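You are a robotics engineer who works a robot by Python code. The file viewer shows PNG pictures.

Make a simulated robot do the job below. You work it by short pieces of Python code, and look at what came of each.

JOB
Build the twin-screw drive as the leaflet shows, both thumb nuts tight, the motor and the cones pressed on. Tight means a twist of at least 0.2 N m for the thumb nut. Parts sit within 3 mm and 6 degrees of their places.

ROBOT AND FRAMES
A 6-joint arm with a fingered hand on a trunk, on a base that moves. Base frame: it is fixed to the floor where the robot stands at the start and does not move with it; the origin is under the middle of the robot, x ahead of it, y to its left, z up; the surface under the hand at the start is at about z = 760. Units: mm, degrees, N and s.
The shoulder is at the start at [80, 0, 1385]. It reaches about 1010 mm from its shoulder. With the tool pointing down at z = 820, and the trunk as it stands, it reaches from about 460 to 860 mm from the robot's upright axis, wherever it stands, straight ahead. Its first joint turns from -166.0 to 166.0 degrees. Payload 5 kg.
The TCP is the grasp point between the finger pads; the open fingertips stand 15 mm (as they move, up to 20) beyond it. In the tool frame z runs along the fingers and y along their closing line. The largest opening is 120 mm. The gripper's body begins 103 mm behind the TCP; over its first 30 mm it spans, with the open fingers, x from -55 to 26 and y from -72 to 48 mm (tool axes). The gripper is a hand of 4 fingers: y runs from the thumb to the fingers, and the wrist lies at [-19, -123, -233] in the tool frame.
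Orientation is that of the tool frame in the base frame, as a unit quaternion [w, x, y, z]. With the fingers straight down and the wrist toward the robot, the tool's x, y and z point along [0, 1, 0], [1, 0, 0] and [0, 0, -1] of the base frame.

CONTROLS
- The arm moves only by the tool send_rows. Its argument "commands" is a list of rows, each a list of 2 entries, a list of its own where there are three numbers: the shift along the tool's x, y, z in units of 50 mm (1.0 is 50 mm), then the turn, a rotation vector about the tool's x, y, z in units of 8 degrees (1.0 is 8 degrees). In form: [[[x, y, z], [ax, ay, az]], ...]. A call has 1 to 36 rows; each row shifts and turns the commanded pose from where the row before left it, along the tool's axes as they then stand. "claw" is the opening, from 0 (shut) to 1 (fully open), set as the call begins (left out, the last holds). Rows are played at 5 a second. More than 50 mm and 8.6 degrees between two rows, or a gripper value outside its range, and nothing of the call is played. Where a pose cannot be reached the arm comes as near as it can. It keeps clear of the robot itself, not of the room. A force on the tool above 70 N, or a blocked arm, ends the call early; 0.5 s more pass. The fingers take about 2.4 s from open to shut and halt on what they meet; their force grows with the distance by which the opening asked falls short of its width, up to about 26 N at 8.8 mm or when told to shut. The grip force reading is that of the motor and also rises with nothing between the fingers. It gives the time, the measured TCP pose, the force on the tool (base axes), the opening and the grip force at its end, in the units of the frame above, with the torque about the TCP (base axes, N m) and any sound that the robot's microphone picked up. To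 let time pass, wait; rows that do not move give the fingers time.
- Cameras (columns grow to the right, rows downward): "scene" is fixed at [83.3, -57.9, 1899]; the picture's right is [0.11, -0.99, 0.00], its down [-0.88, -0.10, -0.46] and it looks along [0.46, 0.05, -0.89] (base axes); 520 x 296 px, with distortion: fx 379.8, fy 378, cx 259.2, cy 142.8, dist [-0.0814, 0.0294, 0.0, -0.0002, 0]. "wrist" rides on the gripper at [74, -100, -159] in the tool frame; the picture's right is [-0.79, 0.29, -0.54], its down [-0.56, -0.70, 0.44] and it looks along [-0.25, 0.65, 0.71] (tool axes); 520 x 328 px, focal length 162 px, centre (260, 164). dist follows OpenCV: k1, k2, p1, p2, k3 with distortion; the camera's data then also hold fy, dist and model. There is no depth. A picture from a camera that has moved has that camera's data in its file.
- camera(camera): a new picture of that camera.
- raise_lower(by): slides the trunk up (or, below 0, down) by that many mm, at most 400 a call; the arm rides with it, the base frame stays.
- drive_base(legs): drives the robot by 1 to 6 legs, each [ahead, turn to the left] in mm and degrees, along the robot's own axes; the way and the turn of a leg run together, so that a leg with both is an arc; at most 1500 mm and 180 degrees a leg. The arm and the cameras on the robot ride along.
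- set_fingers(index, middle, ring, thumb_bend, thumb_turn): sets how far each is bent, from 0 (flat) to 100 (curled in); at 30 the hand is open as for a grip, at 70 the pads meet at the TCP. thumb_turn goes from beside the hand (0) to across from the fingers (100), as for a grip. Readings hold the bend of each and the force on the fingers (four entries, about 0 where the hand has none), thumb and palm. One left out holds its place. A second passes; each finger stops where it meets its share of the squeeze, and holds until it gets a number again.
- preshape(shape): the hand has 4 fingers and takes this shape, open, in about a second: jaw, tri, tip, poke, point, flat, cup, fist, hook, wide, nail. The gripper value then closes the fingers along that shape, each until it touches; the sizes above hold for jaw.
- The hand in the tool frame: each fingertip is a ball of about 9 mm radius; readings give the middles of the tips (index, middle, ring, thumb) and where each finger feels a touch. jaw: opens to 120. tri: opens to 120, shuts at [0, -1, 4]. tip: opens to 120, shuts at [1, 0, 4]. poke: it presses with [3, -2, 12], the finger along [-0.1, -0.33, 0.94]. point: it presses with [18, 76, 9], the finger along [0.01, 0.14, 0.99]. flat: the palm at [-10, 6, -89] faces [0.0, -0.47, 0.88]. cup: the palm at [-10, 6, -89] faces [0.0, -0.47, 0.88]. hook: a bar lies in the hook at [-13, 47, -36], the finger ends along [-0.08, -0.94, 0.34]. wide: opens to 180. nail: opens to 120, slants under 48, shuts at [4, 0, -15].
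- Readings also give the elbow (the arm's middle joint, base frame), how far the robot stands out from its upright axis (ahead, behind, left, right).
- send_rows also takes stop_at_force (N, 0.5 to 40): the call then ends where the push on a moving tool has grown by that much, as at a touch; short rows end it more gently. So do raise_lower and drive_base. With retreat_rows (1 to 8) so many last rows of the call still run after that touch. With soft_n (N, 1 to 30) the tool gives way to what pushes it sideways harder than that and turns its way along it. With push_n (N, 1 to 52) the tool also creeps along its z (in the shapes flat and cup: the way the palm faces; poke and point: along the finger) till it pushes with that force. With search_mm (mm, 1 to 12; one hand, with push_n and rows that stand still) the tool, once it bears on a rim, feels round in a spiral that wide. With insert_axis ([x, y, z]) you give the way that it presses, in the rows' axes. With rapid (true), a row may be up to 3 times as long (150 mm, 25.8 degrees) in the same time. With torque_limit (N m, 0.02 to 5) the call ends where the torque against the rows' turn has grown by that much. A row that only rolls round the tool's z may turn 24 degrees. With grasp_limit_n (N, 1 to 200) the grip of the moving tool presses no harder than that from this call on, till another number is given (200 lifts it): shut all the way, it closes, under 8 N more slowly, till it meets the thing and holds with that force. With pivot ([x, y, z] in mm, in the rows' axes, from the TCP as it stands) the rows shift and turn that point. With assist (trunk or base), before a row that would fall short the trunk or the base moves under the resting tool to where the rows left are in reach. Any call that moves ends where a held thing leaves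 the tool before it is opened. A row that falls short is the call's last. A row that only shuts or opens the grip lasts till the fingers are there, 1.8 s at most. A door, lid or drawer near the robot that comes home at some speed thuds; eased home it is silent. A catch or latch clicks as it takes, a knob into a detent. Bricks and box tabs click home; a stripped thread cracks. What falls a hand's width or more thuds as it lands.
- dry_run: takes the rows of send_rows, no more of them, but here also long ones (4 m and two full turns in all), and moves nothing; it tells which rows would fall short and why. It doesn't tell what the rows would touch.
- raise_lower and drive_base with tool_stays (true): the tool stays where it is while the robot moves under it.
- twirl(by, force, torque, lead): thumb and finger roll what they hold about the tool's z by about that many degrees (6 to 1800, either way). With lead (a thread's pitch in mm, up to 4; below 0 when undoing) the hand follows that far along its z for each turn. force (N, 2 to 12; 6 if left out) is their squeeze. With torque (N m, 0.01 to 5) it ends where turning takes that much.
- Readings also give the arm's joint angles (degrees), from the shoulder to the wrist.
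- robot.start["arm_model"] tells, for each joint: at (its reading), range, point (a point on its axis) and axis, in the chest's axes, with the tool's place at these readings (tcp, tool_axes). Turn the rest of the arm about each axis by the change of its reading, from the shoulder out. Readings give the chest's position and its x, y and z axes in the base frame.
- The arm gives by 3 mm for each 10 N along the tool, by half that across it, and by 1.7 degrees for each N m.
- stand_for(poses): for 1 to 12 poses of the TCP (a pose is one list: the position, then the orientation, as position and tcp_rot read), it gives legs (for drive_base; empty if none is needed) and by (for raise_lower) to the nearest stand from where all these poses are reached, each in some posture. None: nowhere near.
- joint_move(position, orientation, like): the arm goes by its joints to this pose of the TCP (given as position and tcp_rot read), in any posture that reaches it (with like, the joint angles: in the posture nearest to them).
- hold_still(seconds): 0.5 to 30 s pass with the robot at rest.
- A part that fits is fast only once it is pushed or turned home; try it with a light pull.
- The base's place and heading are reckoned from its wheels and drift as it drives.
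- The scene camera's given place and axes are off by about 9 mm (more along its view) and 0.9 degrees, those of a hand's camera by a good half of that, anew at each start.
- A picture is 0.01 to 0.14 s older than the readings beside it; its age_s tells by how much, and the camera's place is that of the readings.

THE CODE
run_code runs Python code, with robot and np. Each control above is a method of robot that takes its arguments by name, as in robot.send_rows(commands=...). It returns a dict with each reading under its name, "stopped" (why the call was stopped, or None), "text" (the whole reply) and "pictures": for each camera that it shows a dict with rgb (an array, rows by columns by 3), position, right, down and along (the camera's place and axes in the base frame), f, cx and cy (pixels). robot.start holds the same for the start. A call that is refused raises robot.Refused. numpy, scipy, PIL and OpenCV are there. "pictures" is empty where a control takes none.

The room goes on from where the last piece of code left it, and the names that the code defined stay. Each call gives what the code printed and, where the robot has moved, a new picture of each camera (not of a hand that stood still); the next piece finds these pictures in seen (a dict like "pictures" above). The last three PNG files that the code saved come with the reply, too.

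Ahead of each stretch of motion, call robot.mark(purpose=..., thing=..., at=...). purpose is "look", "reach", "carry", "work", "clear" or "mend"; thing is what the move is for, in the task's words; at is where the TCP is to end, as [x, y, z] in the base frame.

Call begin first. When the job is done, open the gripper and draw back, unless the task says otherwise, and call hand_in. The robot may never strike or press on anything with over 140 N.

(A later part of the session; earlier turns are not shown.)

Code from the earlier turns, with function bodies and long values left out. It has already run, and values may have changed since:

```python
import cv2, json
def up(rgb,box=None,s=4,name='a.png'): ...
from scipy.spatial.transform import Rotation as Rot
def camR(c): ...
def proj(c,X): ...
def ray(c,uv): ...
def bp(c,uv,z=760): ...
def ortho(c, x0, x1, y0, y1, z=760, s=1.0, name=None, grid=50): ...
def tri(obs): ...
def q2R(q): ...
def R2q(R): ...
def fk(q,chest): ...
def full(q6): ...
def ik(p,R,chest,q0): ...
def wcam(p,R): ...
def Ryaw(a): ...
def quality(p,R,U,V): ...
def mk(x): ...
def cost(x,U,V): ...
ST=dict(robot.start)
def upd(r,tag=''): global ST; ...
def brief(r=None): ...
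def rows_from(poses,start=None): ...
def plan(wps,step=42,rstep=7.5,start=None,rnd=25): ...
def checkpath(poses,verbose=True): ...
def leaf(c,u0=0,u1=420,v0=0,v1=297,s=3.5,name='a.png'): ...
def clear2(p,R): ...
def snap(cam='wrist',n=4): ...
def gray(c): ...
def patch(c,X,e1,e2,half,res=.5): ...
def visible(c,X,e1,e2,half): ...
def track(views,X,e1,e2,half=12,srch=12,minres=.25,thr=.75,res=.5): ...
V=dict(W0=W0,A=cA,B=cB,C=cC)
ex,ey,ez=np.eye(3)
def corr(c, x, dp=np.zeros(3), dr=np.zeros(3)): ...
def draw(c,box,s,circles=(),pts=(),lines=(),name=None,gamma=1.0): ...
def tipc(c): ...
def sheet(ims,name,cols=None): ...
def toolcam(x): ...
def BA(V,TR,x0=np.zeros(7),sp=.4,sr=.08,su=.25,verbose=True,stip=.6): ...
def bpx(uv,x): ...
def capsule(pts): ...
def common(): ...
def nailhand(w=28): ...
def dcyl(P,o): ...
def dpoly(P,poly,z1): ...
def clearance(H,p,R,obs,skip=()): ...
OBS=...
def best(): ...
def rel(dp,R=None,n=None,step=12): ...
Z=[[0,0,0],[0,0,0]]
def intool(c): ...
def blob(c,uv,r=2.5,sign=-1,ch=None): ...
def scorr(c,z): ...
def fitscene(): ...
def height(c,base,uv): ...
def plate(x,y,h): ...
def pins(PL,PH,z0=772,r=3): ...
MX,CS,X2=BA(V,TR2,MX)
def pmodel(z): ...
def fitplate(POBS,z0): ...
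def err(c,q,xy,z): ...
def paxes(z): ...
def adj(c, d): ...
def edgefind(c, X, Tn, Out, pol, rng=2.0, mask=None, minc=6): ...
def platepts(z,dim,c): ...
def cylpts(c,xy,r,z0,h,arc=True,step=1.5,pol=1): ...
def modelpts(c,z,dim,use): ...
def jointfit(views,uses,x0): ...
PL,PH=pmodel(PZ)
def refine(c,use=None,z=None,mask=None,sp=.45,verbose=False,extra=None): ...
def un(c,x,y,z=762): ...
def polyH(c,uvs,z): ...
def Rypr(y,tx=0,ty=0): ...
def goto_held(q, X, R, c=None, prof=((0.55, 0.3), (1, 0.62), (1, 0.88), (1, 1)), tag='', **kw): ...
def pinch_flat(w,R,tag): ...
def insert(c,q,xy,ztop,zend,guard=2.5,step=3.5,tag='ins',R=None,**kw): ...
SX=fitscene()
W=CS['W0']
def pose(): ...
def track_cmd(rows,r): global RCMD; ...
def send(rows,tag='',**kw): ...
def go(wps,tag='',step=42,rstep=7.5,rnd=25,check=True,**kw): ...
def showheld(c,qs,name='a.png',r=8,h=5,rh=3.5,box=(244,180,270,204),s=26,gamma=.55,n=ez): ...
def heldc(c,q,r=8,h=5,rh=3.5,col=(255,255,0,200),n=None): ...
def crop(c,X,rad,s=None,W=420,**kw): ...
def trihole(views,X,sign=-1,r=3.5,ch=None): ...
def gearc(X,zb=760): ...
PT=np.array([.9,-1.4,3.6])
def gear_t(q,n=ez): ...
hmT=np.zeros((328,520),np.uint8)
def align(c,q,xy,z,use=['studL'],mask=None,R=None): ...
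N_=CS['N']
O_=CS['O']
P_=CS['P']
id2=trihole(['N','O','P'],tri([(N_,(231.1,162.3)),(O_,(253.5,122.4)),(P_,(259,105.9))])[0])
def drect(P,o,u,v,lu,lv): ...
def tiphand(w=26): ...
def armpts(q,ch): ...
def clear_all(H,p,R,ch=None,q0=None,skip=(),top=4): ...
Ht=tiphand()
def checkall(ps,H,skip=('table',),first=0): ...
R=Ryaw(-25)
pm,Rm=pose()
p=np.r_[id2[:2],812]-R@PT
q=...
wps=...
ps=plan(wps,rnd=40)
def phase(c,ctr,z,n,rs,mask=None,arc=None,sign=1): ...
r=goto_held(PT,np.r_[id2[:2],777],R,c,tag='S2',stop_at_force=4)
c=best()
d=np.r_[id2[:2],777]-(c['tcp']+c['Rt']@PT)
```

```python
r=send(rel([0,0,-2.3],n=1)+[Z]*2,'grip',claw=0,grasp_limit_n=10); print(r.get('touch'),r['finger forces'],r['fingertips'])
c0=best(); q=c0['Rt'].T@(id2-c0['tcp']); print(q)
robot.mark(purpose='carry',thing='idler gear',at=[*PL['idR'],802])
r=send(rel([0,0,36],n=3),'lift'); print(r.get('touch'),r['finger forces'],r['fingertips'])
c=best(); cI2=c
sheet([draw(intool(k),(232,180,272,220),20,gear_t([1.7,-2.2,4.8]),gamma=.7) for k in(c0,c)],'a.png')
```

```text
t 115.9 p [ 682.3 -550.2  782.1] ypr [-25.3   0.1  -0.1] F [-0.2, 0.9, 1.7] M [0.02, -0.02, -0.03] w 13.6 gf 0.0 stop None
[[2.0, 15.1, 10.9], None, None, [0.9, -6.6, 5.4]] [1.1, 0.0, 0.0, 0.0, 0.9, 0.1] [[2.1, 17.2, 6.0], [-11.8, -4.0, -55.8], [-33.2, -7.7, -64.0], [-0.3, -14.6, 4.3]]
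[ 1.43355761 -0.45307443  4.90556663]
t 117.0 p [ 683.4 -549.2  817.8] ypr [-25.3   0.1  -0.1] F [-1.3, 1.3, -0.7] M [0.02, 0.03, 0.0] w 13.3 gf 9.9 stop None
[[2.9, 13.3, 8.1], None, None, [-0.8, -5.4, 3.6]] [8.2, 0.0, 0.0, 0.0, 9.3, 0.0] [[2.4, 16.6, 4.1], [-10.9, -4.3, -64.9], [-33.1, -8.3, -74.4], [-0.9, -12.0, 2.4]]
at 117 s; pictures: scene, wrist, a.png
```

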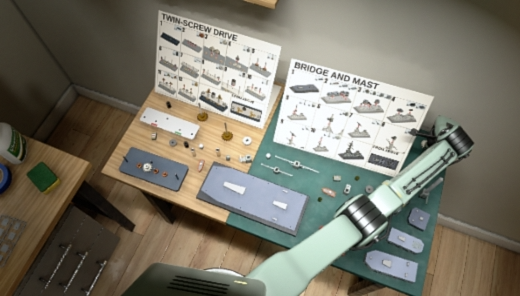

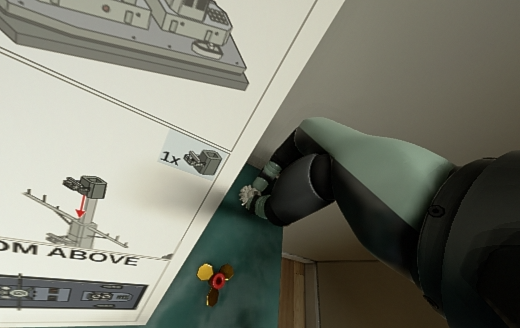

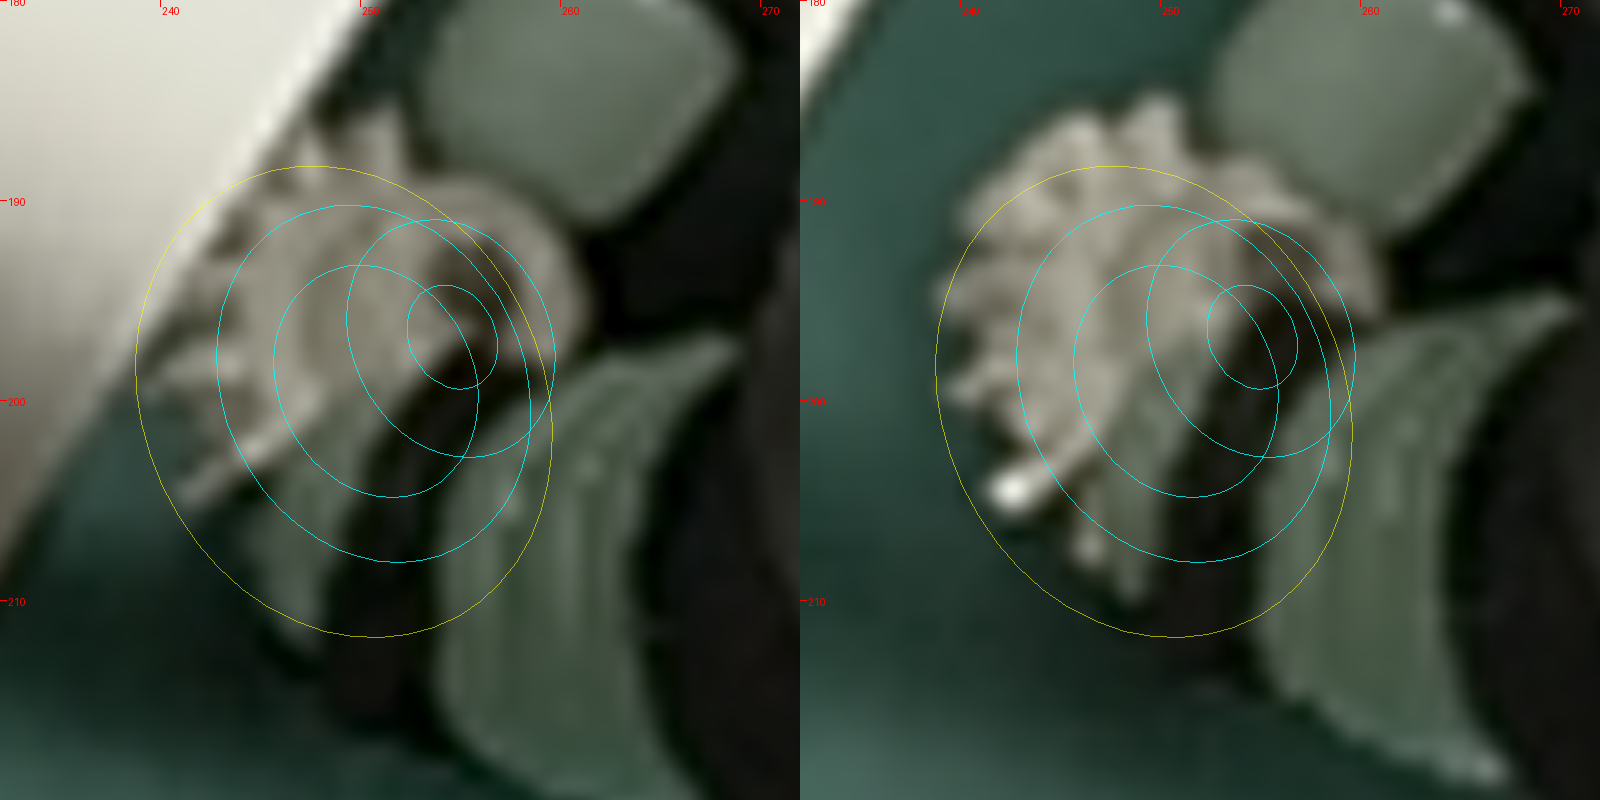

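```python
c=corr(snap(n=8),MX); cI2=c
def nvec(tx,ty): return Rot.from_euler('xy',[tx,ty],degrees=True).apply(ez)
def gear_t(q,n=ez):
    q=np.array(q,float)
    return [(q,7.8,n),(q,3.3,n),(q+9.3*n,7.8,n),(q+9.3*n,11.8,n),(q+11*n,16,n,(255,255,0,150)),(q+16*n,16,n,(255,128,0,150))]
box=(234,180,266,210)
ims=[draw(intool(c),box,19,[],gamma=1.0)]
for q,n in (([1.3,2.3,4.3],nvec(0,0)),([1.3,2.3,4.3],nvec(-10,0))):
    ims.append(draw(intool(c),box,19,gear_t(q,n),gamma=1.0))
sheet(ims,'a.png')
cU=CS['U']; 
sheet([draw(c0,(234,180,266,210),19,gamma=1.0),draw(c0,(234,180,266,210),19,gear_t(c0['tcp']+c0['Rt']@[1.0,2.0,4.9],-ez),gamma=1.0)],'b.png')
```

```text
at 117 s; pictures: a.png, b.png
```

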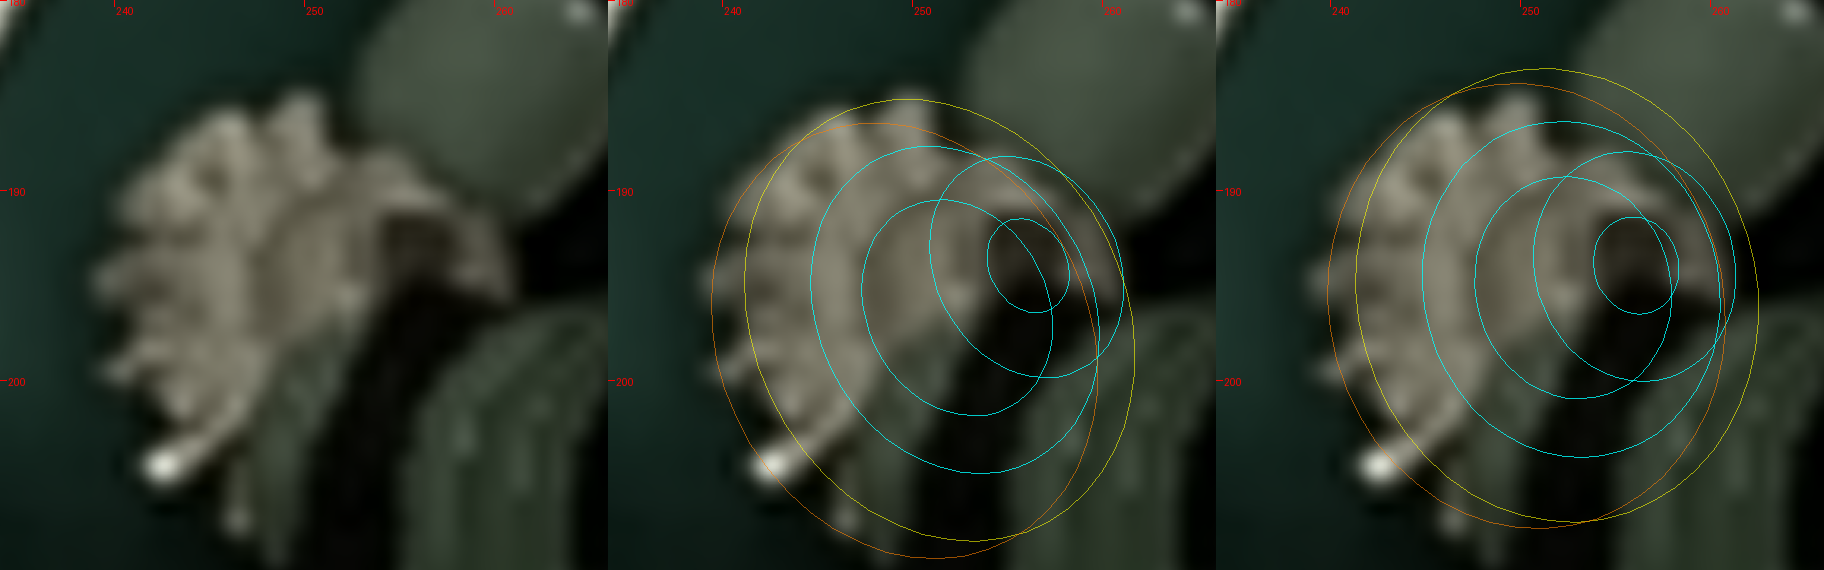

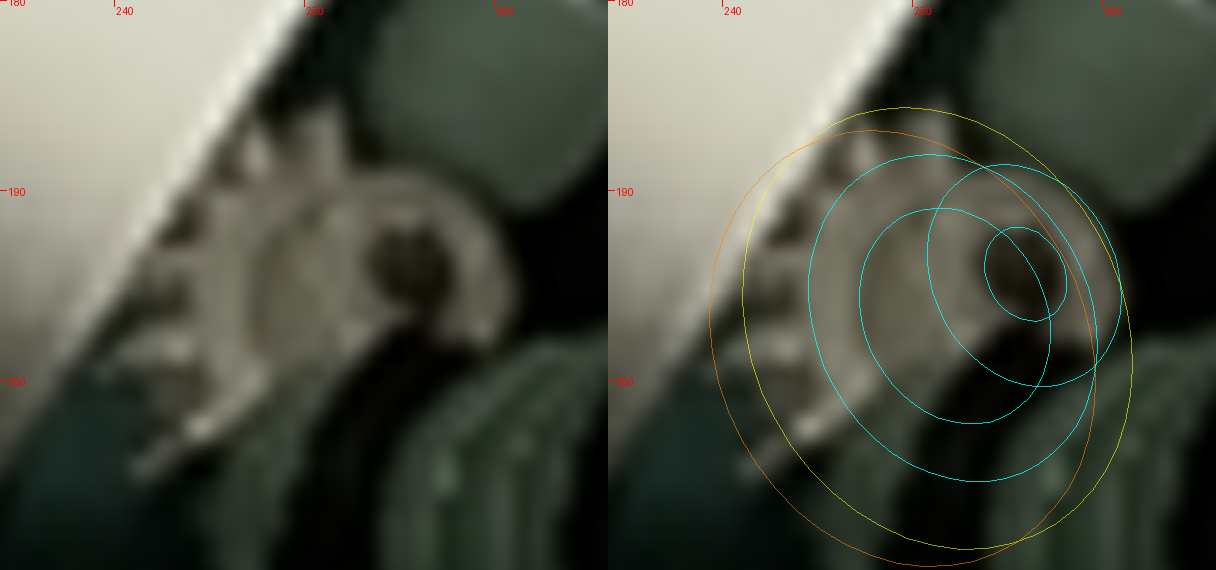

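```python
HELD=np.array([1.9,2.5,21.6])
print('held phase (tool)',phase(intool(c),(1.6,2.4),13.8,14,(13,14),arc=(20,60)),'was (world)',phase(c0,(c0['tcp']+c0['Rt']@[1,2,4.9])[:2],767.5,14,(13,14),arc=(60,60)), phase(c,(c['tcp']+c['Rt']@[1.6,2.4,13.8])[:2],c['tcp'][2]-13.8,14,(13,14),arc=(50,60)))
R=Ryaw(-15); p=np.r_[PL['idR'],807]-R@HELD; pm,Rm=pose()
wps=[(pm+[-10,-8,125],Rm),(np.array([560,-555,965.]),Rm),(np.array([565,-380,950.]),Rm),(np.array([610,0,895.]),Ryaw(-20)),(p+[15,-25,60],R),(p,R)]
Hg=np.r_[Ht,[[1.5,2.4,12,10]]]
ps=plan(wps,rnd=40); m,w=checkall(ps,Hg,skip=('table','id2','gearL','pin','idR','shL','shR'))
assert m>14 and w<.5
r=go(wps,'W',rnd=40); print(r.get('touch'),r['fingertips'])
c=refine(best(),use=['studL'],mask=hmT); V['W']=c['raw']; print(err(c,HELD,PL['idR'],797).round(2))
draw(c,(195,150,295,245),11,pins(PL,PH,774.5)+[(np.r_[PL['idL'],797],7.8),(np.r_[PL['idL'],788],11.8)],name='a.png',gamma=.55)
sheet([draw(intool(c),box,19,g,gamma=.55) for g in([],gear_t([1.3,2.4,4.3]))],'b.png')
print('left idler phase',phase(c,PL['idL'],787.5,14,(13,14),arc=(125,70)))
```

```text
held phase (tool) (1.5, 10.4) was (world) (4.3, 12.8) (11.7, 10.2)
ik 1.7 n 30 leaf2:29 wall:35 wall:39 leaf2:57 mast:68 mast:46 mast:43 mast:59 leaf2:75 leaf2:82 leaf2:86 tray:84 deck:77 deck:73 deck:75 deck:82 deck:92 yard:102 yard:96 yard:103 sh2:87 sh2:68 sh2:68 sl2:75 sl1:73 studR:67 studR:66 studR:63 studR:61 studR:59
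Traceback (most recent call last):
  File "code85", line 8, in <module>
    assert m>14 and w<.5
           ^^^^^^^^^^^^^
AssertionError
at 117 s; pictures: none, as the robot has not moved
```

```python
q=ST['joint angles']
for a,b in ps:
    q,e=ik(a,b,np.array(ST['chest position']),q)
    if e>.05: print(a.round(),q.round(),round(e,1))
wps=[(pm+[-25,-8,125],Rm),(np.array([560,-555,960.]),Rm),(np.array([570,-380,940.]),Rm),(np.array([615,0,885.]),Ryaw(-20)),(p+[20,-25,55],R),(p,R)]
ps=plan(wps,rnd=40); m,w=checkall(ps,Hg,skip=('table','id2','gearL','pin','idR','shL','shR'))
assert m>14 and w<.5
r=go(wps,'W',rnd=40); print(r.get('touch'),r['fingertips'])
c=refine(best(),use=['studL'],mask=hmT); V['W']=c['raw']; print(err(c,HELD,PL['idR'],797).round(2))
draw(c,(195,150,295,245),11,pins(PL,PH,774.5)+[(np.r_[PL['idL'],797],7.8),(np.r_[PL['idL'],788],11.8)],name='a.png',gamma=.55)
sheet([draw(intool(c),box,19,g,gamma=.55) for g in([],gear_t([1.3,2.4,4.3]))],'b.png')
print('left idler phase',phase(c,PL['idL'],787.5,14,(13,14),arc=(125,70)))
```

```text
[535. 233. 890.] [ -37.   21.    0.  123.  -32. -115.   32.] 1.2
[522. 271. 887.] [ -42.   22.    0.  120.  -34. -115.   35.] 1.7
ik 0.0 n 29 leaf2:30 leaf2:39 leaf2:49 leaf2:66 mast:53 mast:38 mast:44 leaf2:68 leaf2:71 leaf2:76 leaf2:79 deck:79 deck:74 deck:75 deck:81 leaf2:90 leaf2:92 yard:88 yard:91 sh2:89 sh2:64 sh2:57 sl2:65 sl1:66 studR:65 studR:64 studR:63 studR:61 studR:59
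t 123.2 p [501.4 318.4 826.1] ypr [-15.1   0.1   0.1] F [0.0, -0.2, 0.0] M [-0.01, 0.0, -0.04] w 13.2 gf 9.7 stop None
[[3.4, 11.7, 7.8], None, None, [2.4, -4.5, 3.7]] [[2.4, 16.6, 4.1], [-11.2, -3.1, -68.2], [-34.9, -5.0, -77.8], [0.9, -11.8, 2.8]]
refine [ 1.2  -0.2   0.62 -0.01 -0.09  0.01] 145 med px 0.14
[-2.59 -0.4  -7.78]
left idler phase (5.1, 22.3)
at 123 s; pictures: scene, wrist, a.png, b.png
```

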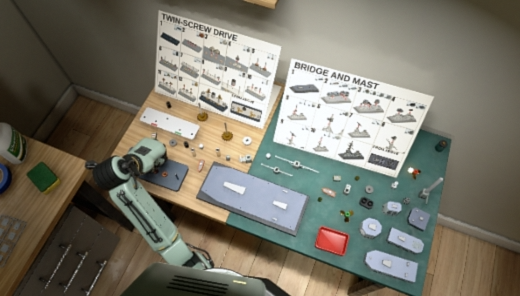

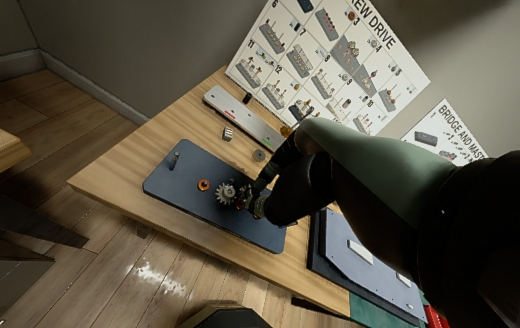

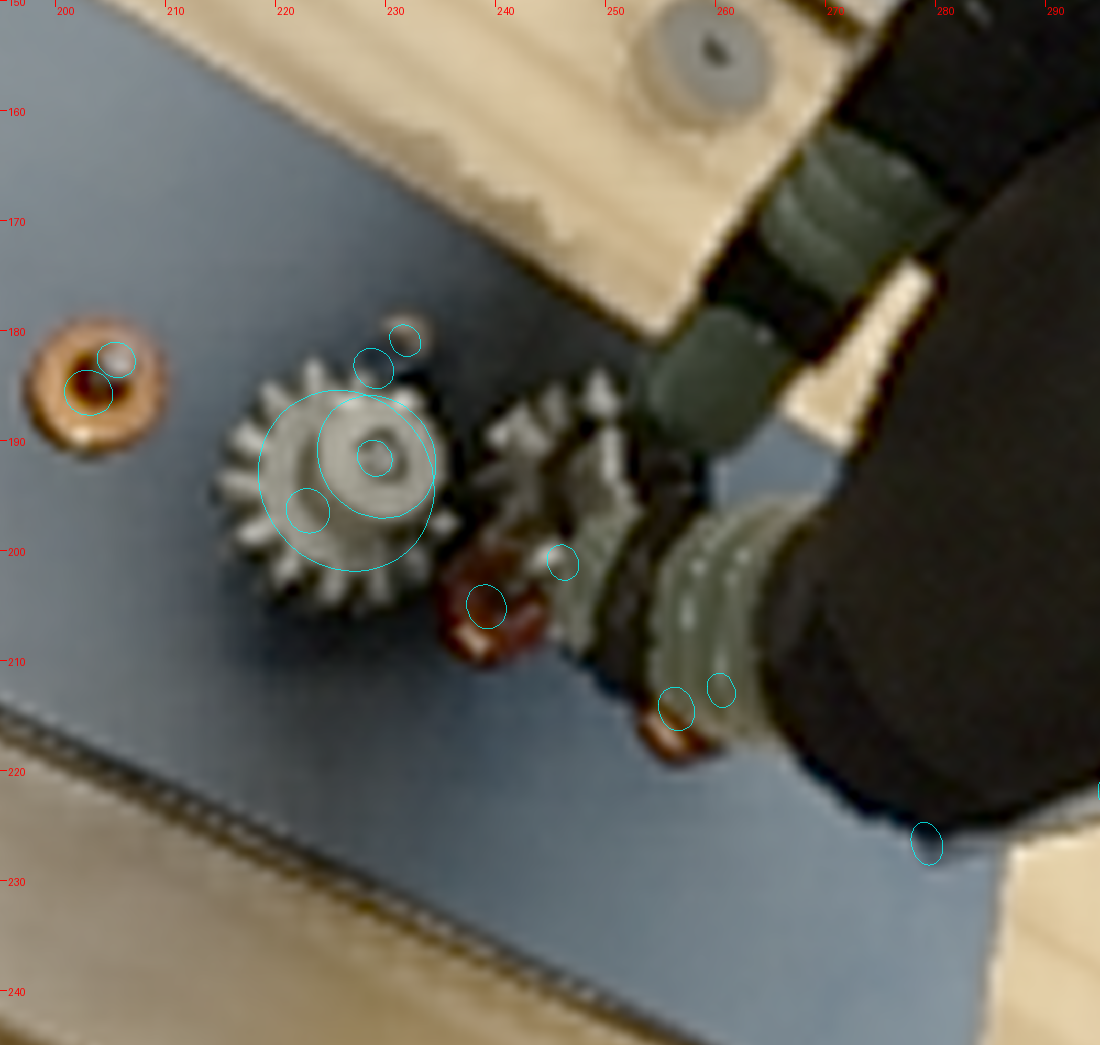

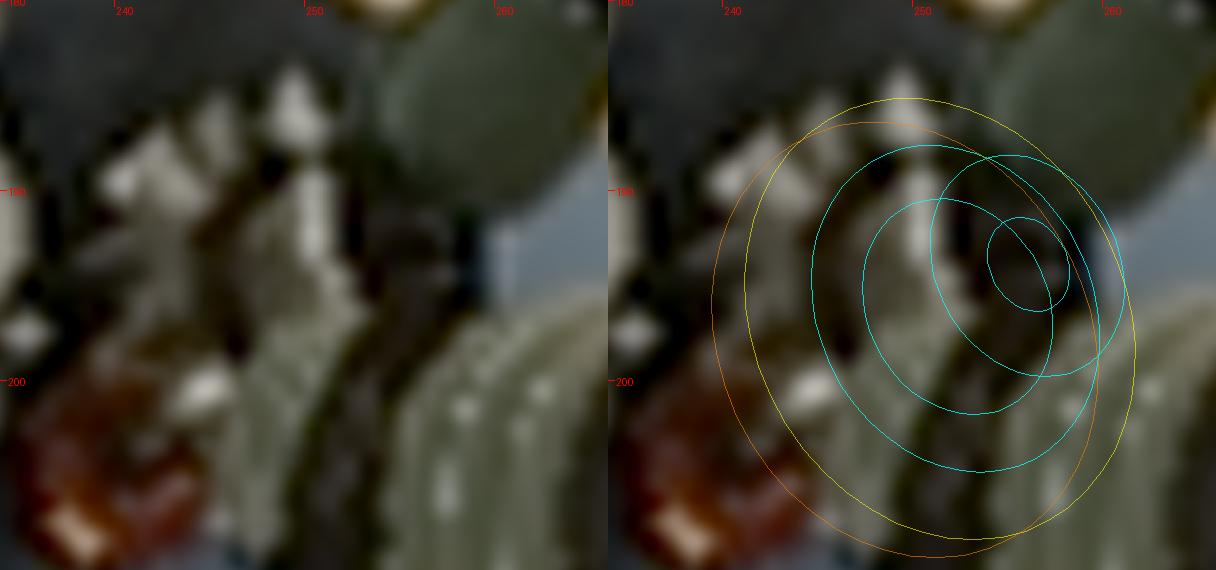

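```python
HELD=np.array([3.0,2.5,21.6]); t=intool(c)
for uv in [(249.6,185),(245.5,185.7),(242.5,187.5),(244.3,200.6)]:
    X=bp(t,uv,14.3); print(uv,np.hypot(X[0]-2.95,X[1]-2.4).round(1),(np.degrees(np.arctan2(X[1]-2.4,X[0]-2.95))%25.714).round(1))
print(phase(t,(2.95,2.4),13.8,14,(13,14),arc=(20,60)),phase(t,(2.95,2.4),13.8,14,(13,14),arc=(50,40)))
def teeth(ctr,z,n,ph,r0,r1): return [[(ctr[0]+r*np.cos(a),ctr[1]+r*np.sin(a),z) for r in(r0,r1)] for a in np.radians(ph+np.arange(n)*360/n)]
sheet([draw(c,(210,177,242,209),19,lines=teeth(PL['idL'],787.5,14,5.1,12,16),gamma=.6),draw(t,(234,178,266,210),19,lines=teeth((2.95,2.4),13.8,14,1.5,12,16),gamma=.5)],'a.png')
```

```text
(249.6, 185) 15.0 7.3
(245.5, 185.7) 15.3 7.1
(242.5, 187.5) 16.1 12.3
(244.3, 200.6) 13.3 16.4
(3.0, 9.5) (3.7, 10.6)
at 123 s; pictures: a.png
```

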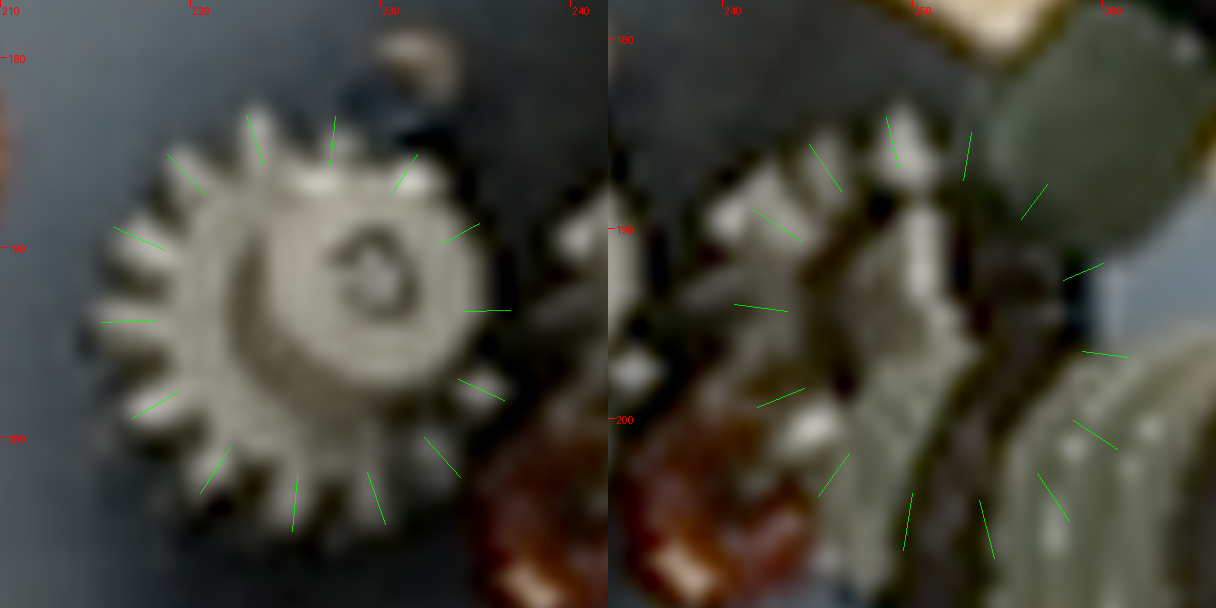

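```python
def align(c,q,xy,z,use=['studL'],mask=None,R=None):
    pm,Rm=pose(); R=Rm if R is None else R
    d=(np.r_[xy,z]-R@Rm.T@c['Rt']@q)-c['tcp']; rv=Rot.from_matrix(Rm.T@R).as_rotvec()
    prof=((.75,.5),(1,1)) if np.linalg.norm(rv)<.1 else ((.45,.3),(.85,.65),(1,1))
    r=send(rows_from([(pm+d*[a,a,b],Rm@Rot.from_rotvec(a*rv).as_matrix()) for a,b in prof]),'align')
    c=refine(best(),use=use,mask=mask); print('left',err(c,q,xy,z).round(2),r.get('touch')); return c
c=align(c,HELD,PL['idR'],799.5,mask=hmT,R=Ryaw(-24.5))
sheet([draw(intool(c),box,19,g,gamma=.55) for g in([],gear_t([2.9,2.4,4.3]))],'b.png')
draw(c,(210,170,270,220),16,pins(PL,PH,774.5)+[(np.r_[PL['idL'],797],7.8),(np.r_[PL['idL'],788],11.8)],name='a.png',gamma=.55)
```

```text
t 124.1 p [498.9 317.8 820.9] ypr [-24.7  -0.1  -0.1] F [0.4, -0.2, 0.4] M [-0.02, 0.03, -0.02] w 12.7 gf 9.7 stop None
refine [-0.01  0.49  0.23 -0.05 -0.02  0.13] 131 med px 0.12
left [-0.15 -0.53 -1.03] [[3.2, 12.7, 8.3], None, None, [0.8, -4.8, 4.3]]
at 124 s; pictures: scene, wrist, b.png, a.png
```

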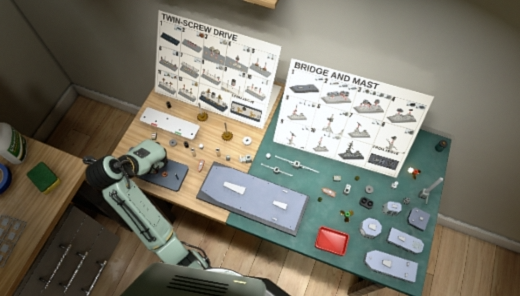

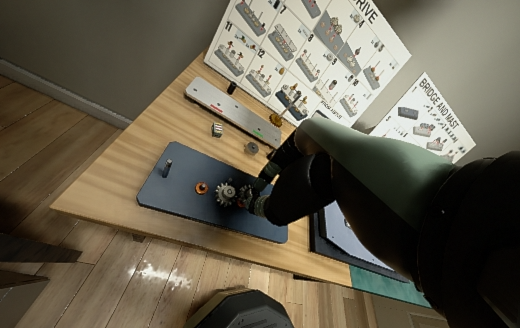

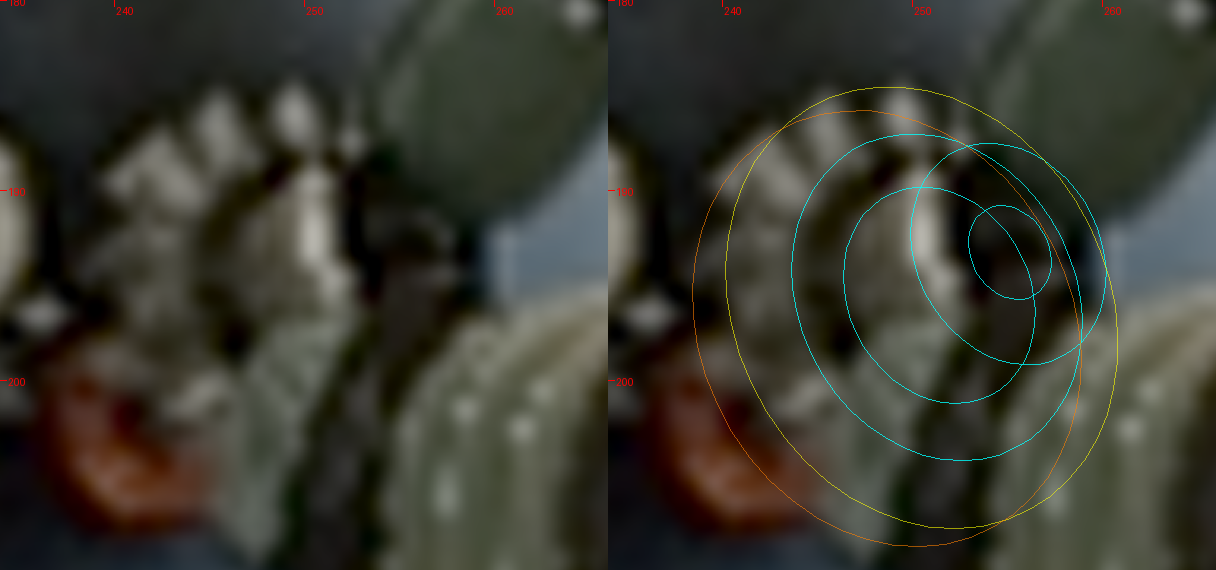

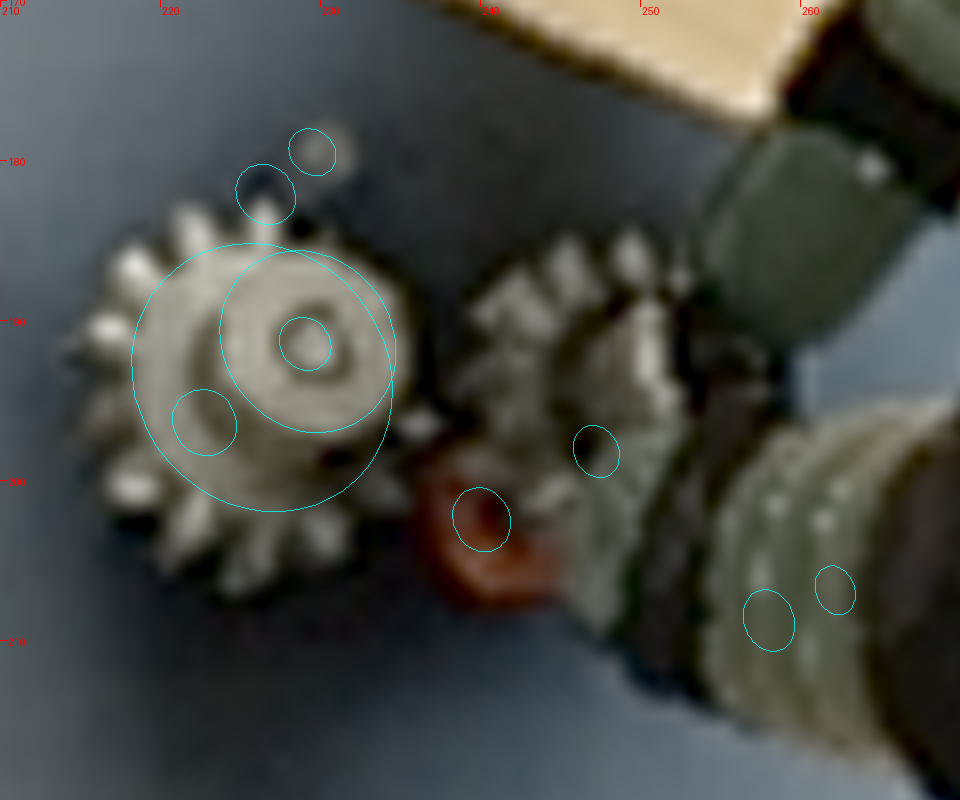

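```python
r=insert(c,HELD,PL['idR'],797,779,guard=4,step=3)
c=refine(best(),use=['studL'],mask=hmT); print(err(c,HELD,PL['idR'],780).round(2))
draw(c,(215,170,275,220),16,[(np.r_[PL[k],797.5],7.8) for k in('idL','idR')],name='a.png',gamma=.5)
```

```text
offset [-0.15 -0.53 -3.53]
t 126.6 p [500.2 317.6 804.3] ypr [-24.7  -0.1  -0.2] F [0.3, 0.0, 0.8] M [-0.04, 0.0, -0.02] w 12.3 gf 10.5 stop stopped in row 9: the force on the tool changed by as much as was asked; the commanded pose now lies on the row's line, as far along as the tool got
[[2.3, 12.7, 9.8], None, None, [1.7, -6.3, 3.6]] [9.1, 0.1, 0.0, 0.0, 9.6, 0.0]
refine [-0.17  0.11  0.31 -0.05 -0.03  0.06] 110 med px 0.09
[ 0.    0.13 -2.08]
at 127 s; pictures: scene, wrist, a.png
```

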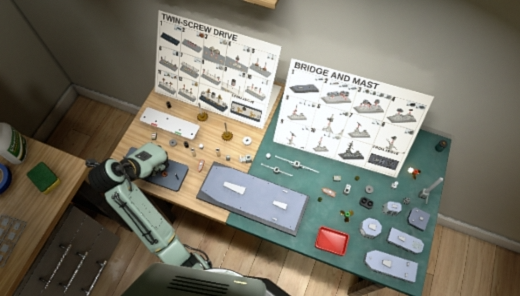

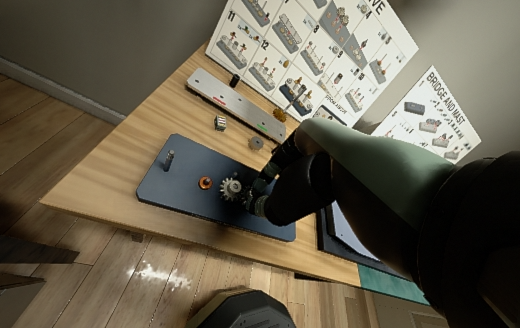

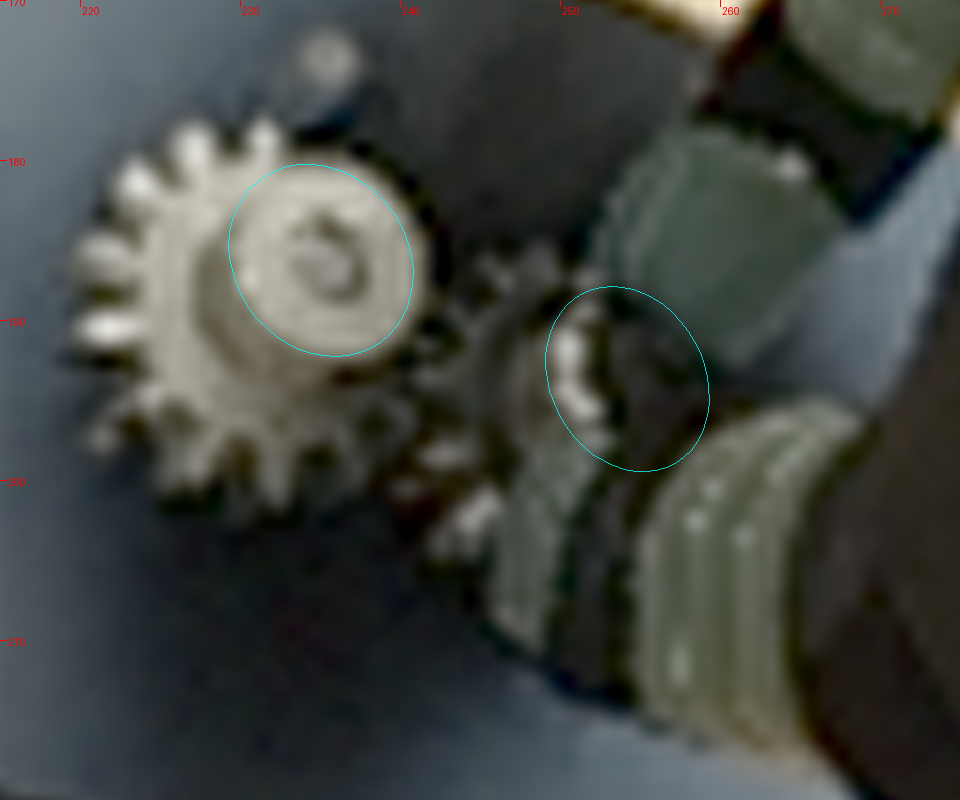

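```python
ph_L=phase(c,PL['idL'],788,14,(13,14),arc=(125,70)); print(ph_L)
for n,obs in dict(tip=[(N_,(164.2,228.6)),(O_,(162.3,197.0)),(P_,(170.1,185.0)),(W,(303.3,290.5))],hub=[(N_,(163.9,230.0)),(O_,(162.2,201.3)),(P_,(169.8,190.6))],
   toothL=[(N_,(155.5,232.4)),(O_,(149.6,205.6)),(P_,(154.8,196.5))],toothB=[(N_,(161.3,239.0)),(O_,(158.5,216)),(P_,(166.4,207.2))]).items():
    X,e=tri(obs); print(n,X.round(1),np.abs(e).max())
pn=np.array([494.9,-480.8])
def pin_c(xy,zb=760): return [(np.r_[xy,zb+32],2),(np.r_[xy,zb+21],2),(np.r_[xy,zb+21],7),(np.r_[xy,zb+13],7),(np.r_[xy,zb+13],12.3,None,(255,255,0,150)),(np.r_[xy,zb],12.3,None,(255,128,0,150))]
sheet([crop(CS[k],np.r_[pn,775],18,W=560,circles=pin_c(pn),gamma=.7) for k in('N','O','P')]+[crop(CS[k],np.r_[pn,775],18,W=560,gamma=.6) for k in('W0','A','P')],'a.png',3)
```

```text
(4.4, 22.2)
tip [ 495.4 -481.1  791.5] 1.28
hub [ 495.  -481.2  782.3] 0.59
toothL [ 490.4 -470.3  770.5] 0.76
toothB [ 482.3 -483.9  776. ] 0.8
at 127 s; pictures: a.png
```

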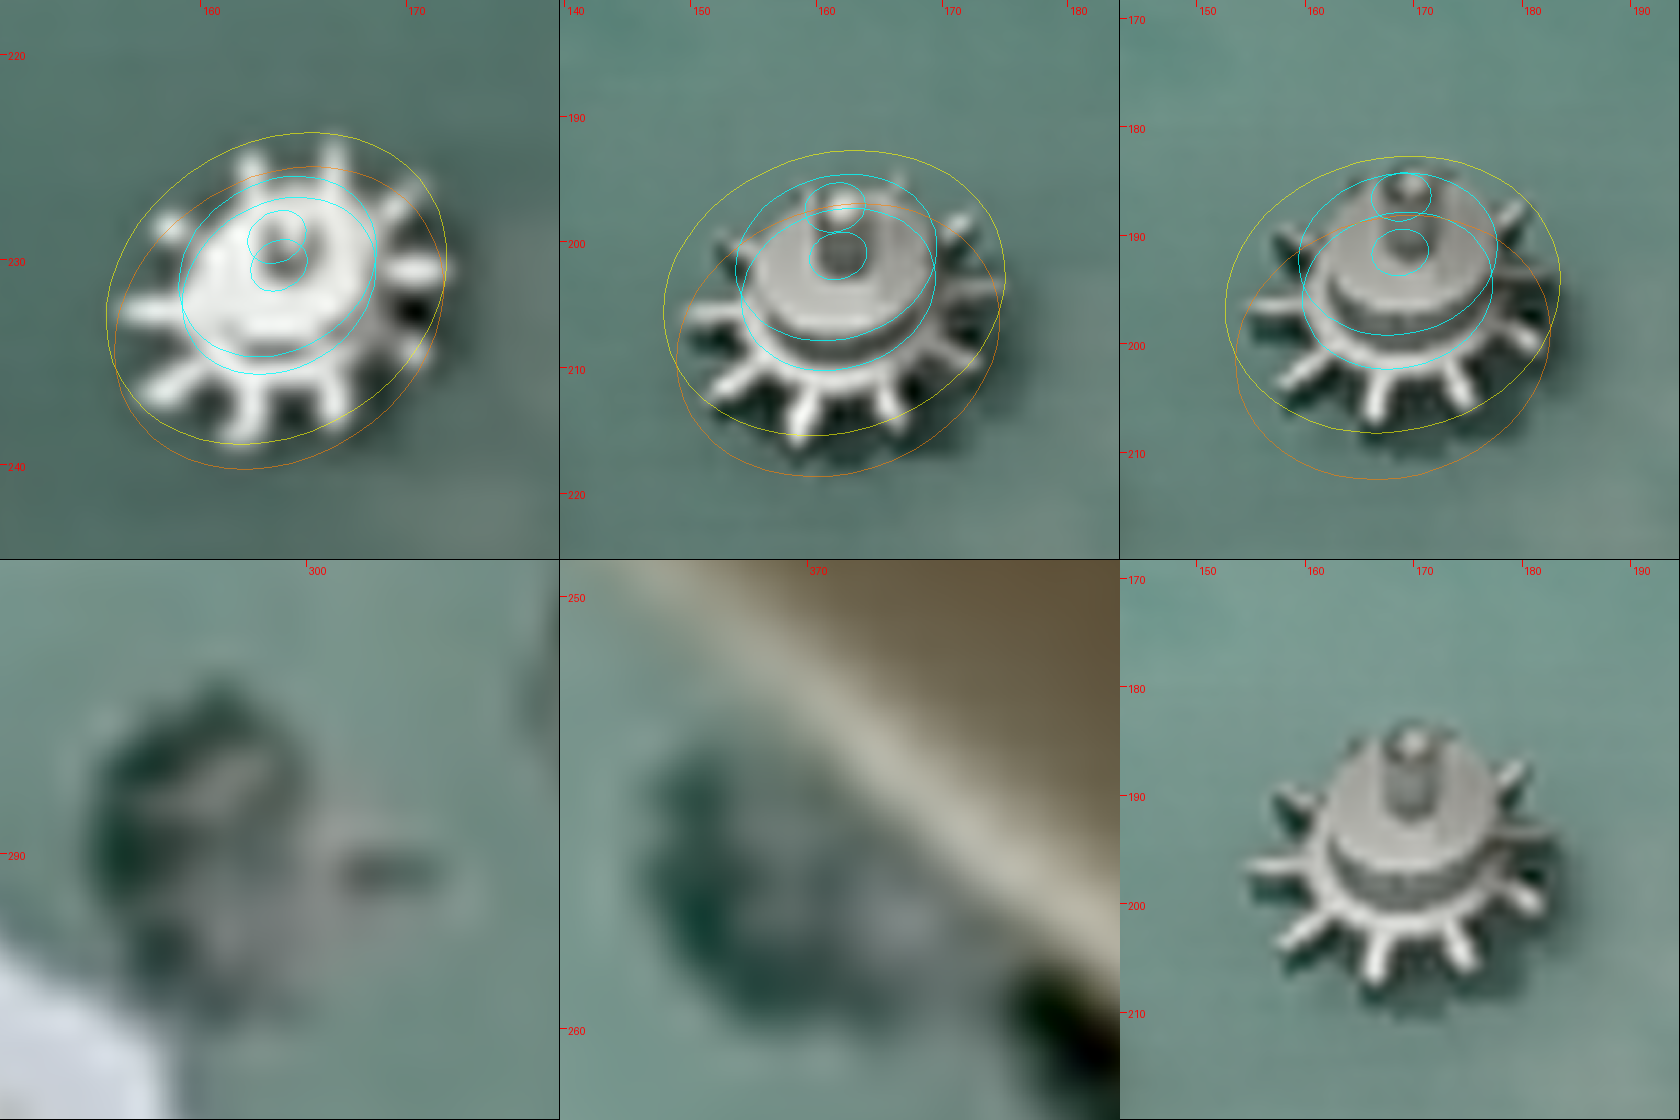

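```python
pn=np.array([495.3,-481.2])
def apoly(pts,z,c=N_): return ([bp(c,un(c,x,y),z)[:2] for x,y in pts],z)
OBS['piece']=apoly([(476.5,-508),(470,-495),(437,-481),(420,-484),(400,-532),(456,-554)],781)
OBS['tower']=apoly([(483,-408),(481,-441),(474,-449),(455,-449),(449,-441),(452,-408),(460,-400),(476,-400)],799)
OBS['towerb']=apoly([(484,-440),(477,-457),(453,-457),(445,-446),(450,-420)],770)
print(np.round(OBS['piece'][0]).tolist(),np.round(OBS['tower'][0]).tolist())
for k in('id2','idR'): OBS.pop(k,None)
OBS['gearR']=(*PL['idR'],8,798); OBS['teethL']=(*PL['idL'],16,787);OBS['teethR']=(*PL['idR'],16,787)
PT2=np.array([1.2,-1.0,5.3]); res=[]
for yaw in range(-130,65,10):
    o=[]
    for ty in(0,-8,-14,8):
        R=Rypr(yaw,0,ty); cl,q,e=clear_all(tiphand(22),np.r_[pn,781.3]-R@PT2,R,None,[45,20,0,90,0,-80,-45-yaw],skip=['pinion','pinions','table'],top=2); o.append((ty,cl if e<.5 else 'no'))
    print(yaw,o)
for yaw in range(45,100,10):
    R=Rypr(yaw,0,-10); print(yaw,clear_all(tiphand(20),np.r_[PL['pin'],796.3]-R@PT2,R,None,[-35,20,0,90,0,-80,35-yaw],skip=['pin','table'],top=3))
```

```text
[[474.0, -508.0], [468.0, -496.0], [437.0, -483.0], [421.0, -486.0], [402.0, -531.0], [455.0, -552.0]] [[478.0, -419.0], [476.0, -449.0], [470.0, -456.0], [453.0, -456.0], [448.0, -449.0], [451.0, -419.0], [458.0, -412.0], [472.0, -412.0]]
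-130 [(0, [(4.1, 'piece'), (5.2, 'ant')]), (-8, [(4.0, 'ant'), (4.3, 'piece')]), (-14, [(-7.3, 'leaf2'), (-2.4, 'mast')]), (8, [(3.8, 'piece'), (6.8, 'ant')])]
-120 [(0, [(5.8, 'piece'), (8.4, 'ant')]), (-8, [(5.5, 'mast'), (5.7, 'ant')]), (-14, [(-3.6, 'mast'), (1.0, 'leaf2')]), (8, [(5.4, 'piece'), (11.3, 'ant')])]
-110 [(0, [(8.1, 'piece'), (13.2, 'ant')]), (-8, [(0.6, 'mast'), (8.6, 'piece')]), (-14, [(-8.5, 'mast'), (6.8, 'ant')]), (8, [(7.5, 'piece'), (16.1, 'tower')])]
-100 [(0, [(7.8, 'mast'), (11.1, 'piece')]), (-8, [(-3.3, 'mast'), (11.6, 'piece')]), (-14, [(-8.5, 'mast'), (9.9, 'mastfoot')]), (8, [(10.4, 'piece'), (10.7, 'tower')])]
-90 [(0, [(3.4, 'mast'), (7.9, 'tower')]), (-8, [(-3.2, 'mast'), (8.9, 'mastfoot')]), (-14, [(-4.6, 'mast'), (7.1, 'mastfoot')]), (8, [(5.1, 'tower'), (12.5, 'towerb')])]
-80 [(0, [(1.3, 'mast'), (2.7, 'tower')]), (-8, [(-0.8, 'mast'), (5.1, 'tower')]), (-14, [(-0.2, 'mast'), (5.9, 'mastfoot')]), (8, [(-0.2, 'tower'), (8.1, 'mast')])]
-70 [(0, [(-2.2, 'tower'), (1.0, 'mast')]), (-8, [(0.1, 'tower'), (2.2, 'mast')]), (-14, [(-0.0, 'mast'), (1.7, 'tower')]), (8, [(-4.3, 'tower'), (3.6, 'mast')])]
-60 [(0, [(-4.8, 'tower'), (3.0, 'mast')]), (-8, [(-4.1, 'tower'), (0.1, 'mast')]), (-14, [(-3.0, 'tower'), (3.0, 'mast')]), (8, [(-5.6, 'tower'), (1.1, 'mast')])]
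-50 [(0, [(-5.6, 'tower'), (-1.7, 'mast')]), (-8, [(-5.5, 'tower'), (2.3, 'mast')]), (-14, [(-5.5, 'tower'), (0.4, 'mast')]), (8, [(-6.0, 'tower'), (1.7, 'mast')])]
-40 [(0, [(-4.7, 'tower'), (-1.7, 'mast')]), (-8, [(-5.9, 'tower'), (-3.0, 'mast')]), (-14, [(-6.3, 'tower'), (-1.4, 'mast')]), (8, [(-5.1, 'mast'), (-3.0, 'tower')])]
-30 [(0, [(-6.7, 'mast'), (-0.7, 'tower')]), (-8, [(-6.7, 'mast'), (-3.1, 'tower')]), (-14, [(-4.9, 'tower'), (0.3, 'mast')]), (8, [(-7.5, 'mast'), (1.6, 'tower')])]
-20 [(0, [(-15.0, 'mast'), (4.2, 'tower')]), (-8, [(-5.2, 'mast'), (1.4, 'tower')]), (-14, [(-0.7, 'tower'), (4.9, 'mast')]), (8, [(-9.5, 'mast'), (6.9, 'tower')])]
-10 [(0, [(-13.1, 'mast'), (9.3, 'piece')]), (-8, [(0.4, 'mast'), (6.5, 'tower')]), (-14, [(3.9, 'tower'), (8.6, 'mast')]), (8, [(-16.6, 'mast'), (8.7, 'piece')])]
0 [(0, [(-7.7, 'mast'), (6.1, 'piece')]), (-8, [(6.4, 'mast'), (6.5, 'piece')]), (-14, [(6.7, 'piece'), (9.5, 'tower')]), (8, [(-18.1, 'mast'), (5.4, 'piece')])]
10 [(0, [(-4.6, 'mast'), (3.1, 'piece')]), (-8, [(3.7, 'piece'), (10.3, 'ant')]), (-14, [(4.1, 'piece'), (7.2, 'ant')]), (8, [(-19.0, 'mast'), (2.5, 'piece')])]
20 [(0, [(-2.7, 'mast'), (1.3, 'piece')]), (-8, [(1.6, 'piece'), (6.5, 'ant')]), (-14, [(1.9, 'piece'), (4.3, 'ant')]), (8, [(-17.6, 'mast'), (1.0, 'piece')])]
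30 [(0, [(-2.9, 'mast'), (1.2, 'piece')]), (-8, [(1.2, 'piece'), (5.1, 'ant')]), (-14, [(1.2, 'piece'), (4.2, 'ant')]), (8, [(-18.8, 'mast'), (1.1, 'piece')])]
40 [(0, [(-4.8, 'mast'), (1.9, 'piece')]), (-8, [(1.8, 'piece'), (6.4, 'ant')]), (-14, [(1.7, 'piece'), (6.9, 'ant')]), (8, [(-21.2, 'mast'), (1.9, 'piece')])]
50 [(0, [(-8.4, 'mast'), (3.1, 'piece')]), (-8, [(2.8, 'piece'), (10.0, 'ant')]), (-14, [(2.6, 'piece'), (11.6, 'ant')]), (8, [(-18.8, 'mast'), (3.3, 'piece')])]
60 [(0, [(-10.8, 'mast'), (4.8, 'piece')]), (-8, [(4.3, 'piece'), (6.8, 'mast')]), (-14, [(3.9, 'piece'), (17.1, 'ant')]), (8, 'no')]
45 ([(-0.6, 'gearR'), (2.7, 'teethR'), (4.0, 'teethL')], array([-37.66994246,  16.30766374,   0.        , 111.22389846,
        -3.47026719, -89.53405131, -11.8557926 ]), np.float64(1.215723561778689e-13))
55 ([(0.8, 'gearR'), (3.2, 'teethR'), (5.6, 'teethL')], array([-34.90048912,  16.48797409,   0.        , 110.94833004,
         4.40471278, -89.51973393, -21.98211692]), np.float64(1.6436074572221744e-13))
65 ([(3.3, 'gearR'), (4.2, 'teethR'), (7.5, 'teethL')], array([-32.2635252 ,  17.24025907,   0.        , 109.79743117,
        12.06382967, -90.56768961, -31.98912197]), np.float64(3.4296490209307657e-13))
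75 ([(5.9, 'teethR'), (6.6, 'gearR'), (7.1, 'teethL')], array([-29.90353173,  18.52185142,   0.        , 107.81290579,
        19.20027356, -92.5657966 , -41.720143  ]), np.float64(1.7610820580747803e-13))
85 ([(5.2, 'teethL'), (8.1, 'teethR'), (9.1, 'gearL')], array([-27.927363  ,  20.26676379,   0.        , 105.06207724,
        25.58070625, -95.34044734, -51.09601863]), np.float64(9.675956097343207e-13))
95 ([(3.4, 'teethL'), (6.4, 'gearL'), (10.7, 'teethR')], array([-26.39759166,  22.39696492,   0.        , 101.62984915,
        31.05086984, -98.69916728, -60.12135558]), np.float64(5.749109266727913e-13))
at 127 s; pictures: none, as the robot has not moved
```

```python
R=Rypr(-105,0,3); pm,Rm=pose(); pg=np.r_[pn,781.3]-R@PT2
print(clear_all(tiphand(22),pg,R,None,[45,20,0,90,0,-80,60],skip=['pinion','pinions','table']))
p=pg+[-6,10,42]
wps=[(pm+[0,0,65],Rm),(np.array([600,0,875.]),Ryaw(-50)),(np.array([530,-330,890.]),Rypr(-92,0,2)),(p+[0,12,50],R),(p,R)]
ps=plan(wps,rnd=35); m,w=checkall(ps,Ht,skip=('table','gearL','gearR','teethL','teethR','pin','shL','shR','pinion','pinions'))
assert m>12 and w<.5
robot.mark(purpose='clear',thing='idler gear',at=(pm+[0,0,40]).tolist())
r=send([Z],'open',claw=23/120); print(r['fingertips'])
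robot.mark(purpose='reach',thing='pinion',at=pg.tolist())
r=go(wps,'X',rnd=35); print(p)
c=best(); V['X']=c['raw']; CS['X']=c
def pin_c(xy,zb=760): return [(np.r_[xy,zb+33],2),(np.r_[xy,zb+22],2),(np.r_[xy,zb+22],6.3),(np.r_[xy,zb+13],6.3),(np.r_[xy,zb+13],12,None,(255,255,0,150)),(np.r_[xy,zb+5],12,None,(255,128,0,150))]
draw(c,(200,150,300,250),12,pin_c(pn)+tipc(c),name='a.png',gamma=.6)
draw(scorr(snap('scene'),SX),(115,140,195,195),11,[(np.r_[PL[k],797.5],7.8) for k in('idL','idR')],name='c.png')
```

```text
([(9.3, 'piece'), (14.9, 'tower'), (15.3, 'mast'), (16.9, 'towerb')], array([ 40.38336765,  28.09107125,   0.        ,  89.134193  ,
       -31.89648692, -95.84803525,  56.15066275]), np.float64(1.7876740787542045e-13))
ik 12.0 n 24 studR:53 studR:69 studR:61 studR:47 studR:57 sl2:64 sl2:60 sl2:70 sl2:84 yard:91 yard:80 yard:81 yardm:82 yardp2:78 yardp2:82 yardp:86 deck:83 deck:75 deck:73 ant:74 mast:58 mast:38 mast:31 tower:22
Traceback (most recent call last):
  File "code92", line 7, in <module>
    assert m>12 and w<.5
           ^^^^^^^^^^^^^
AssertionError
at 127 s; pictures: none, as the robot has not moved
```

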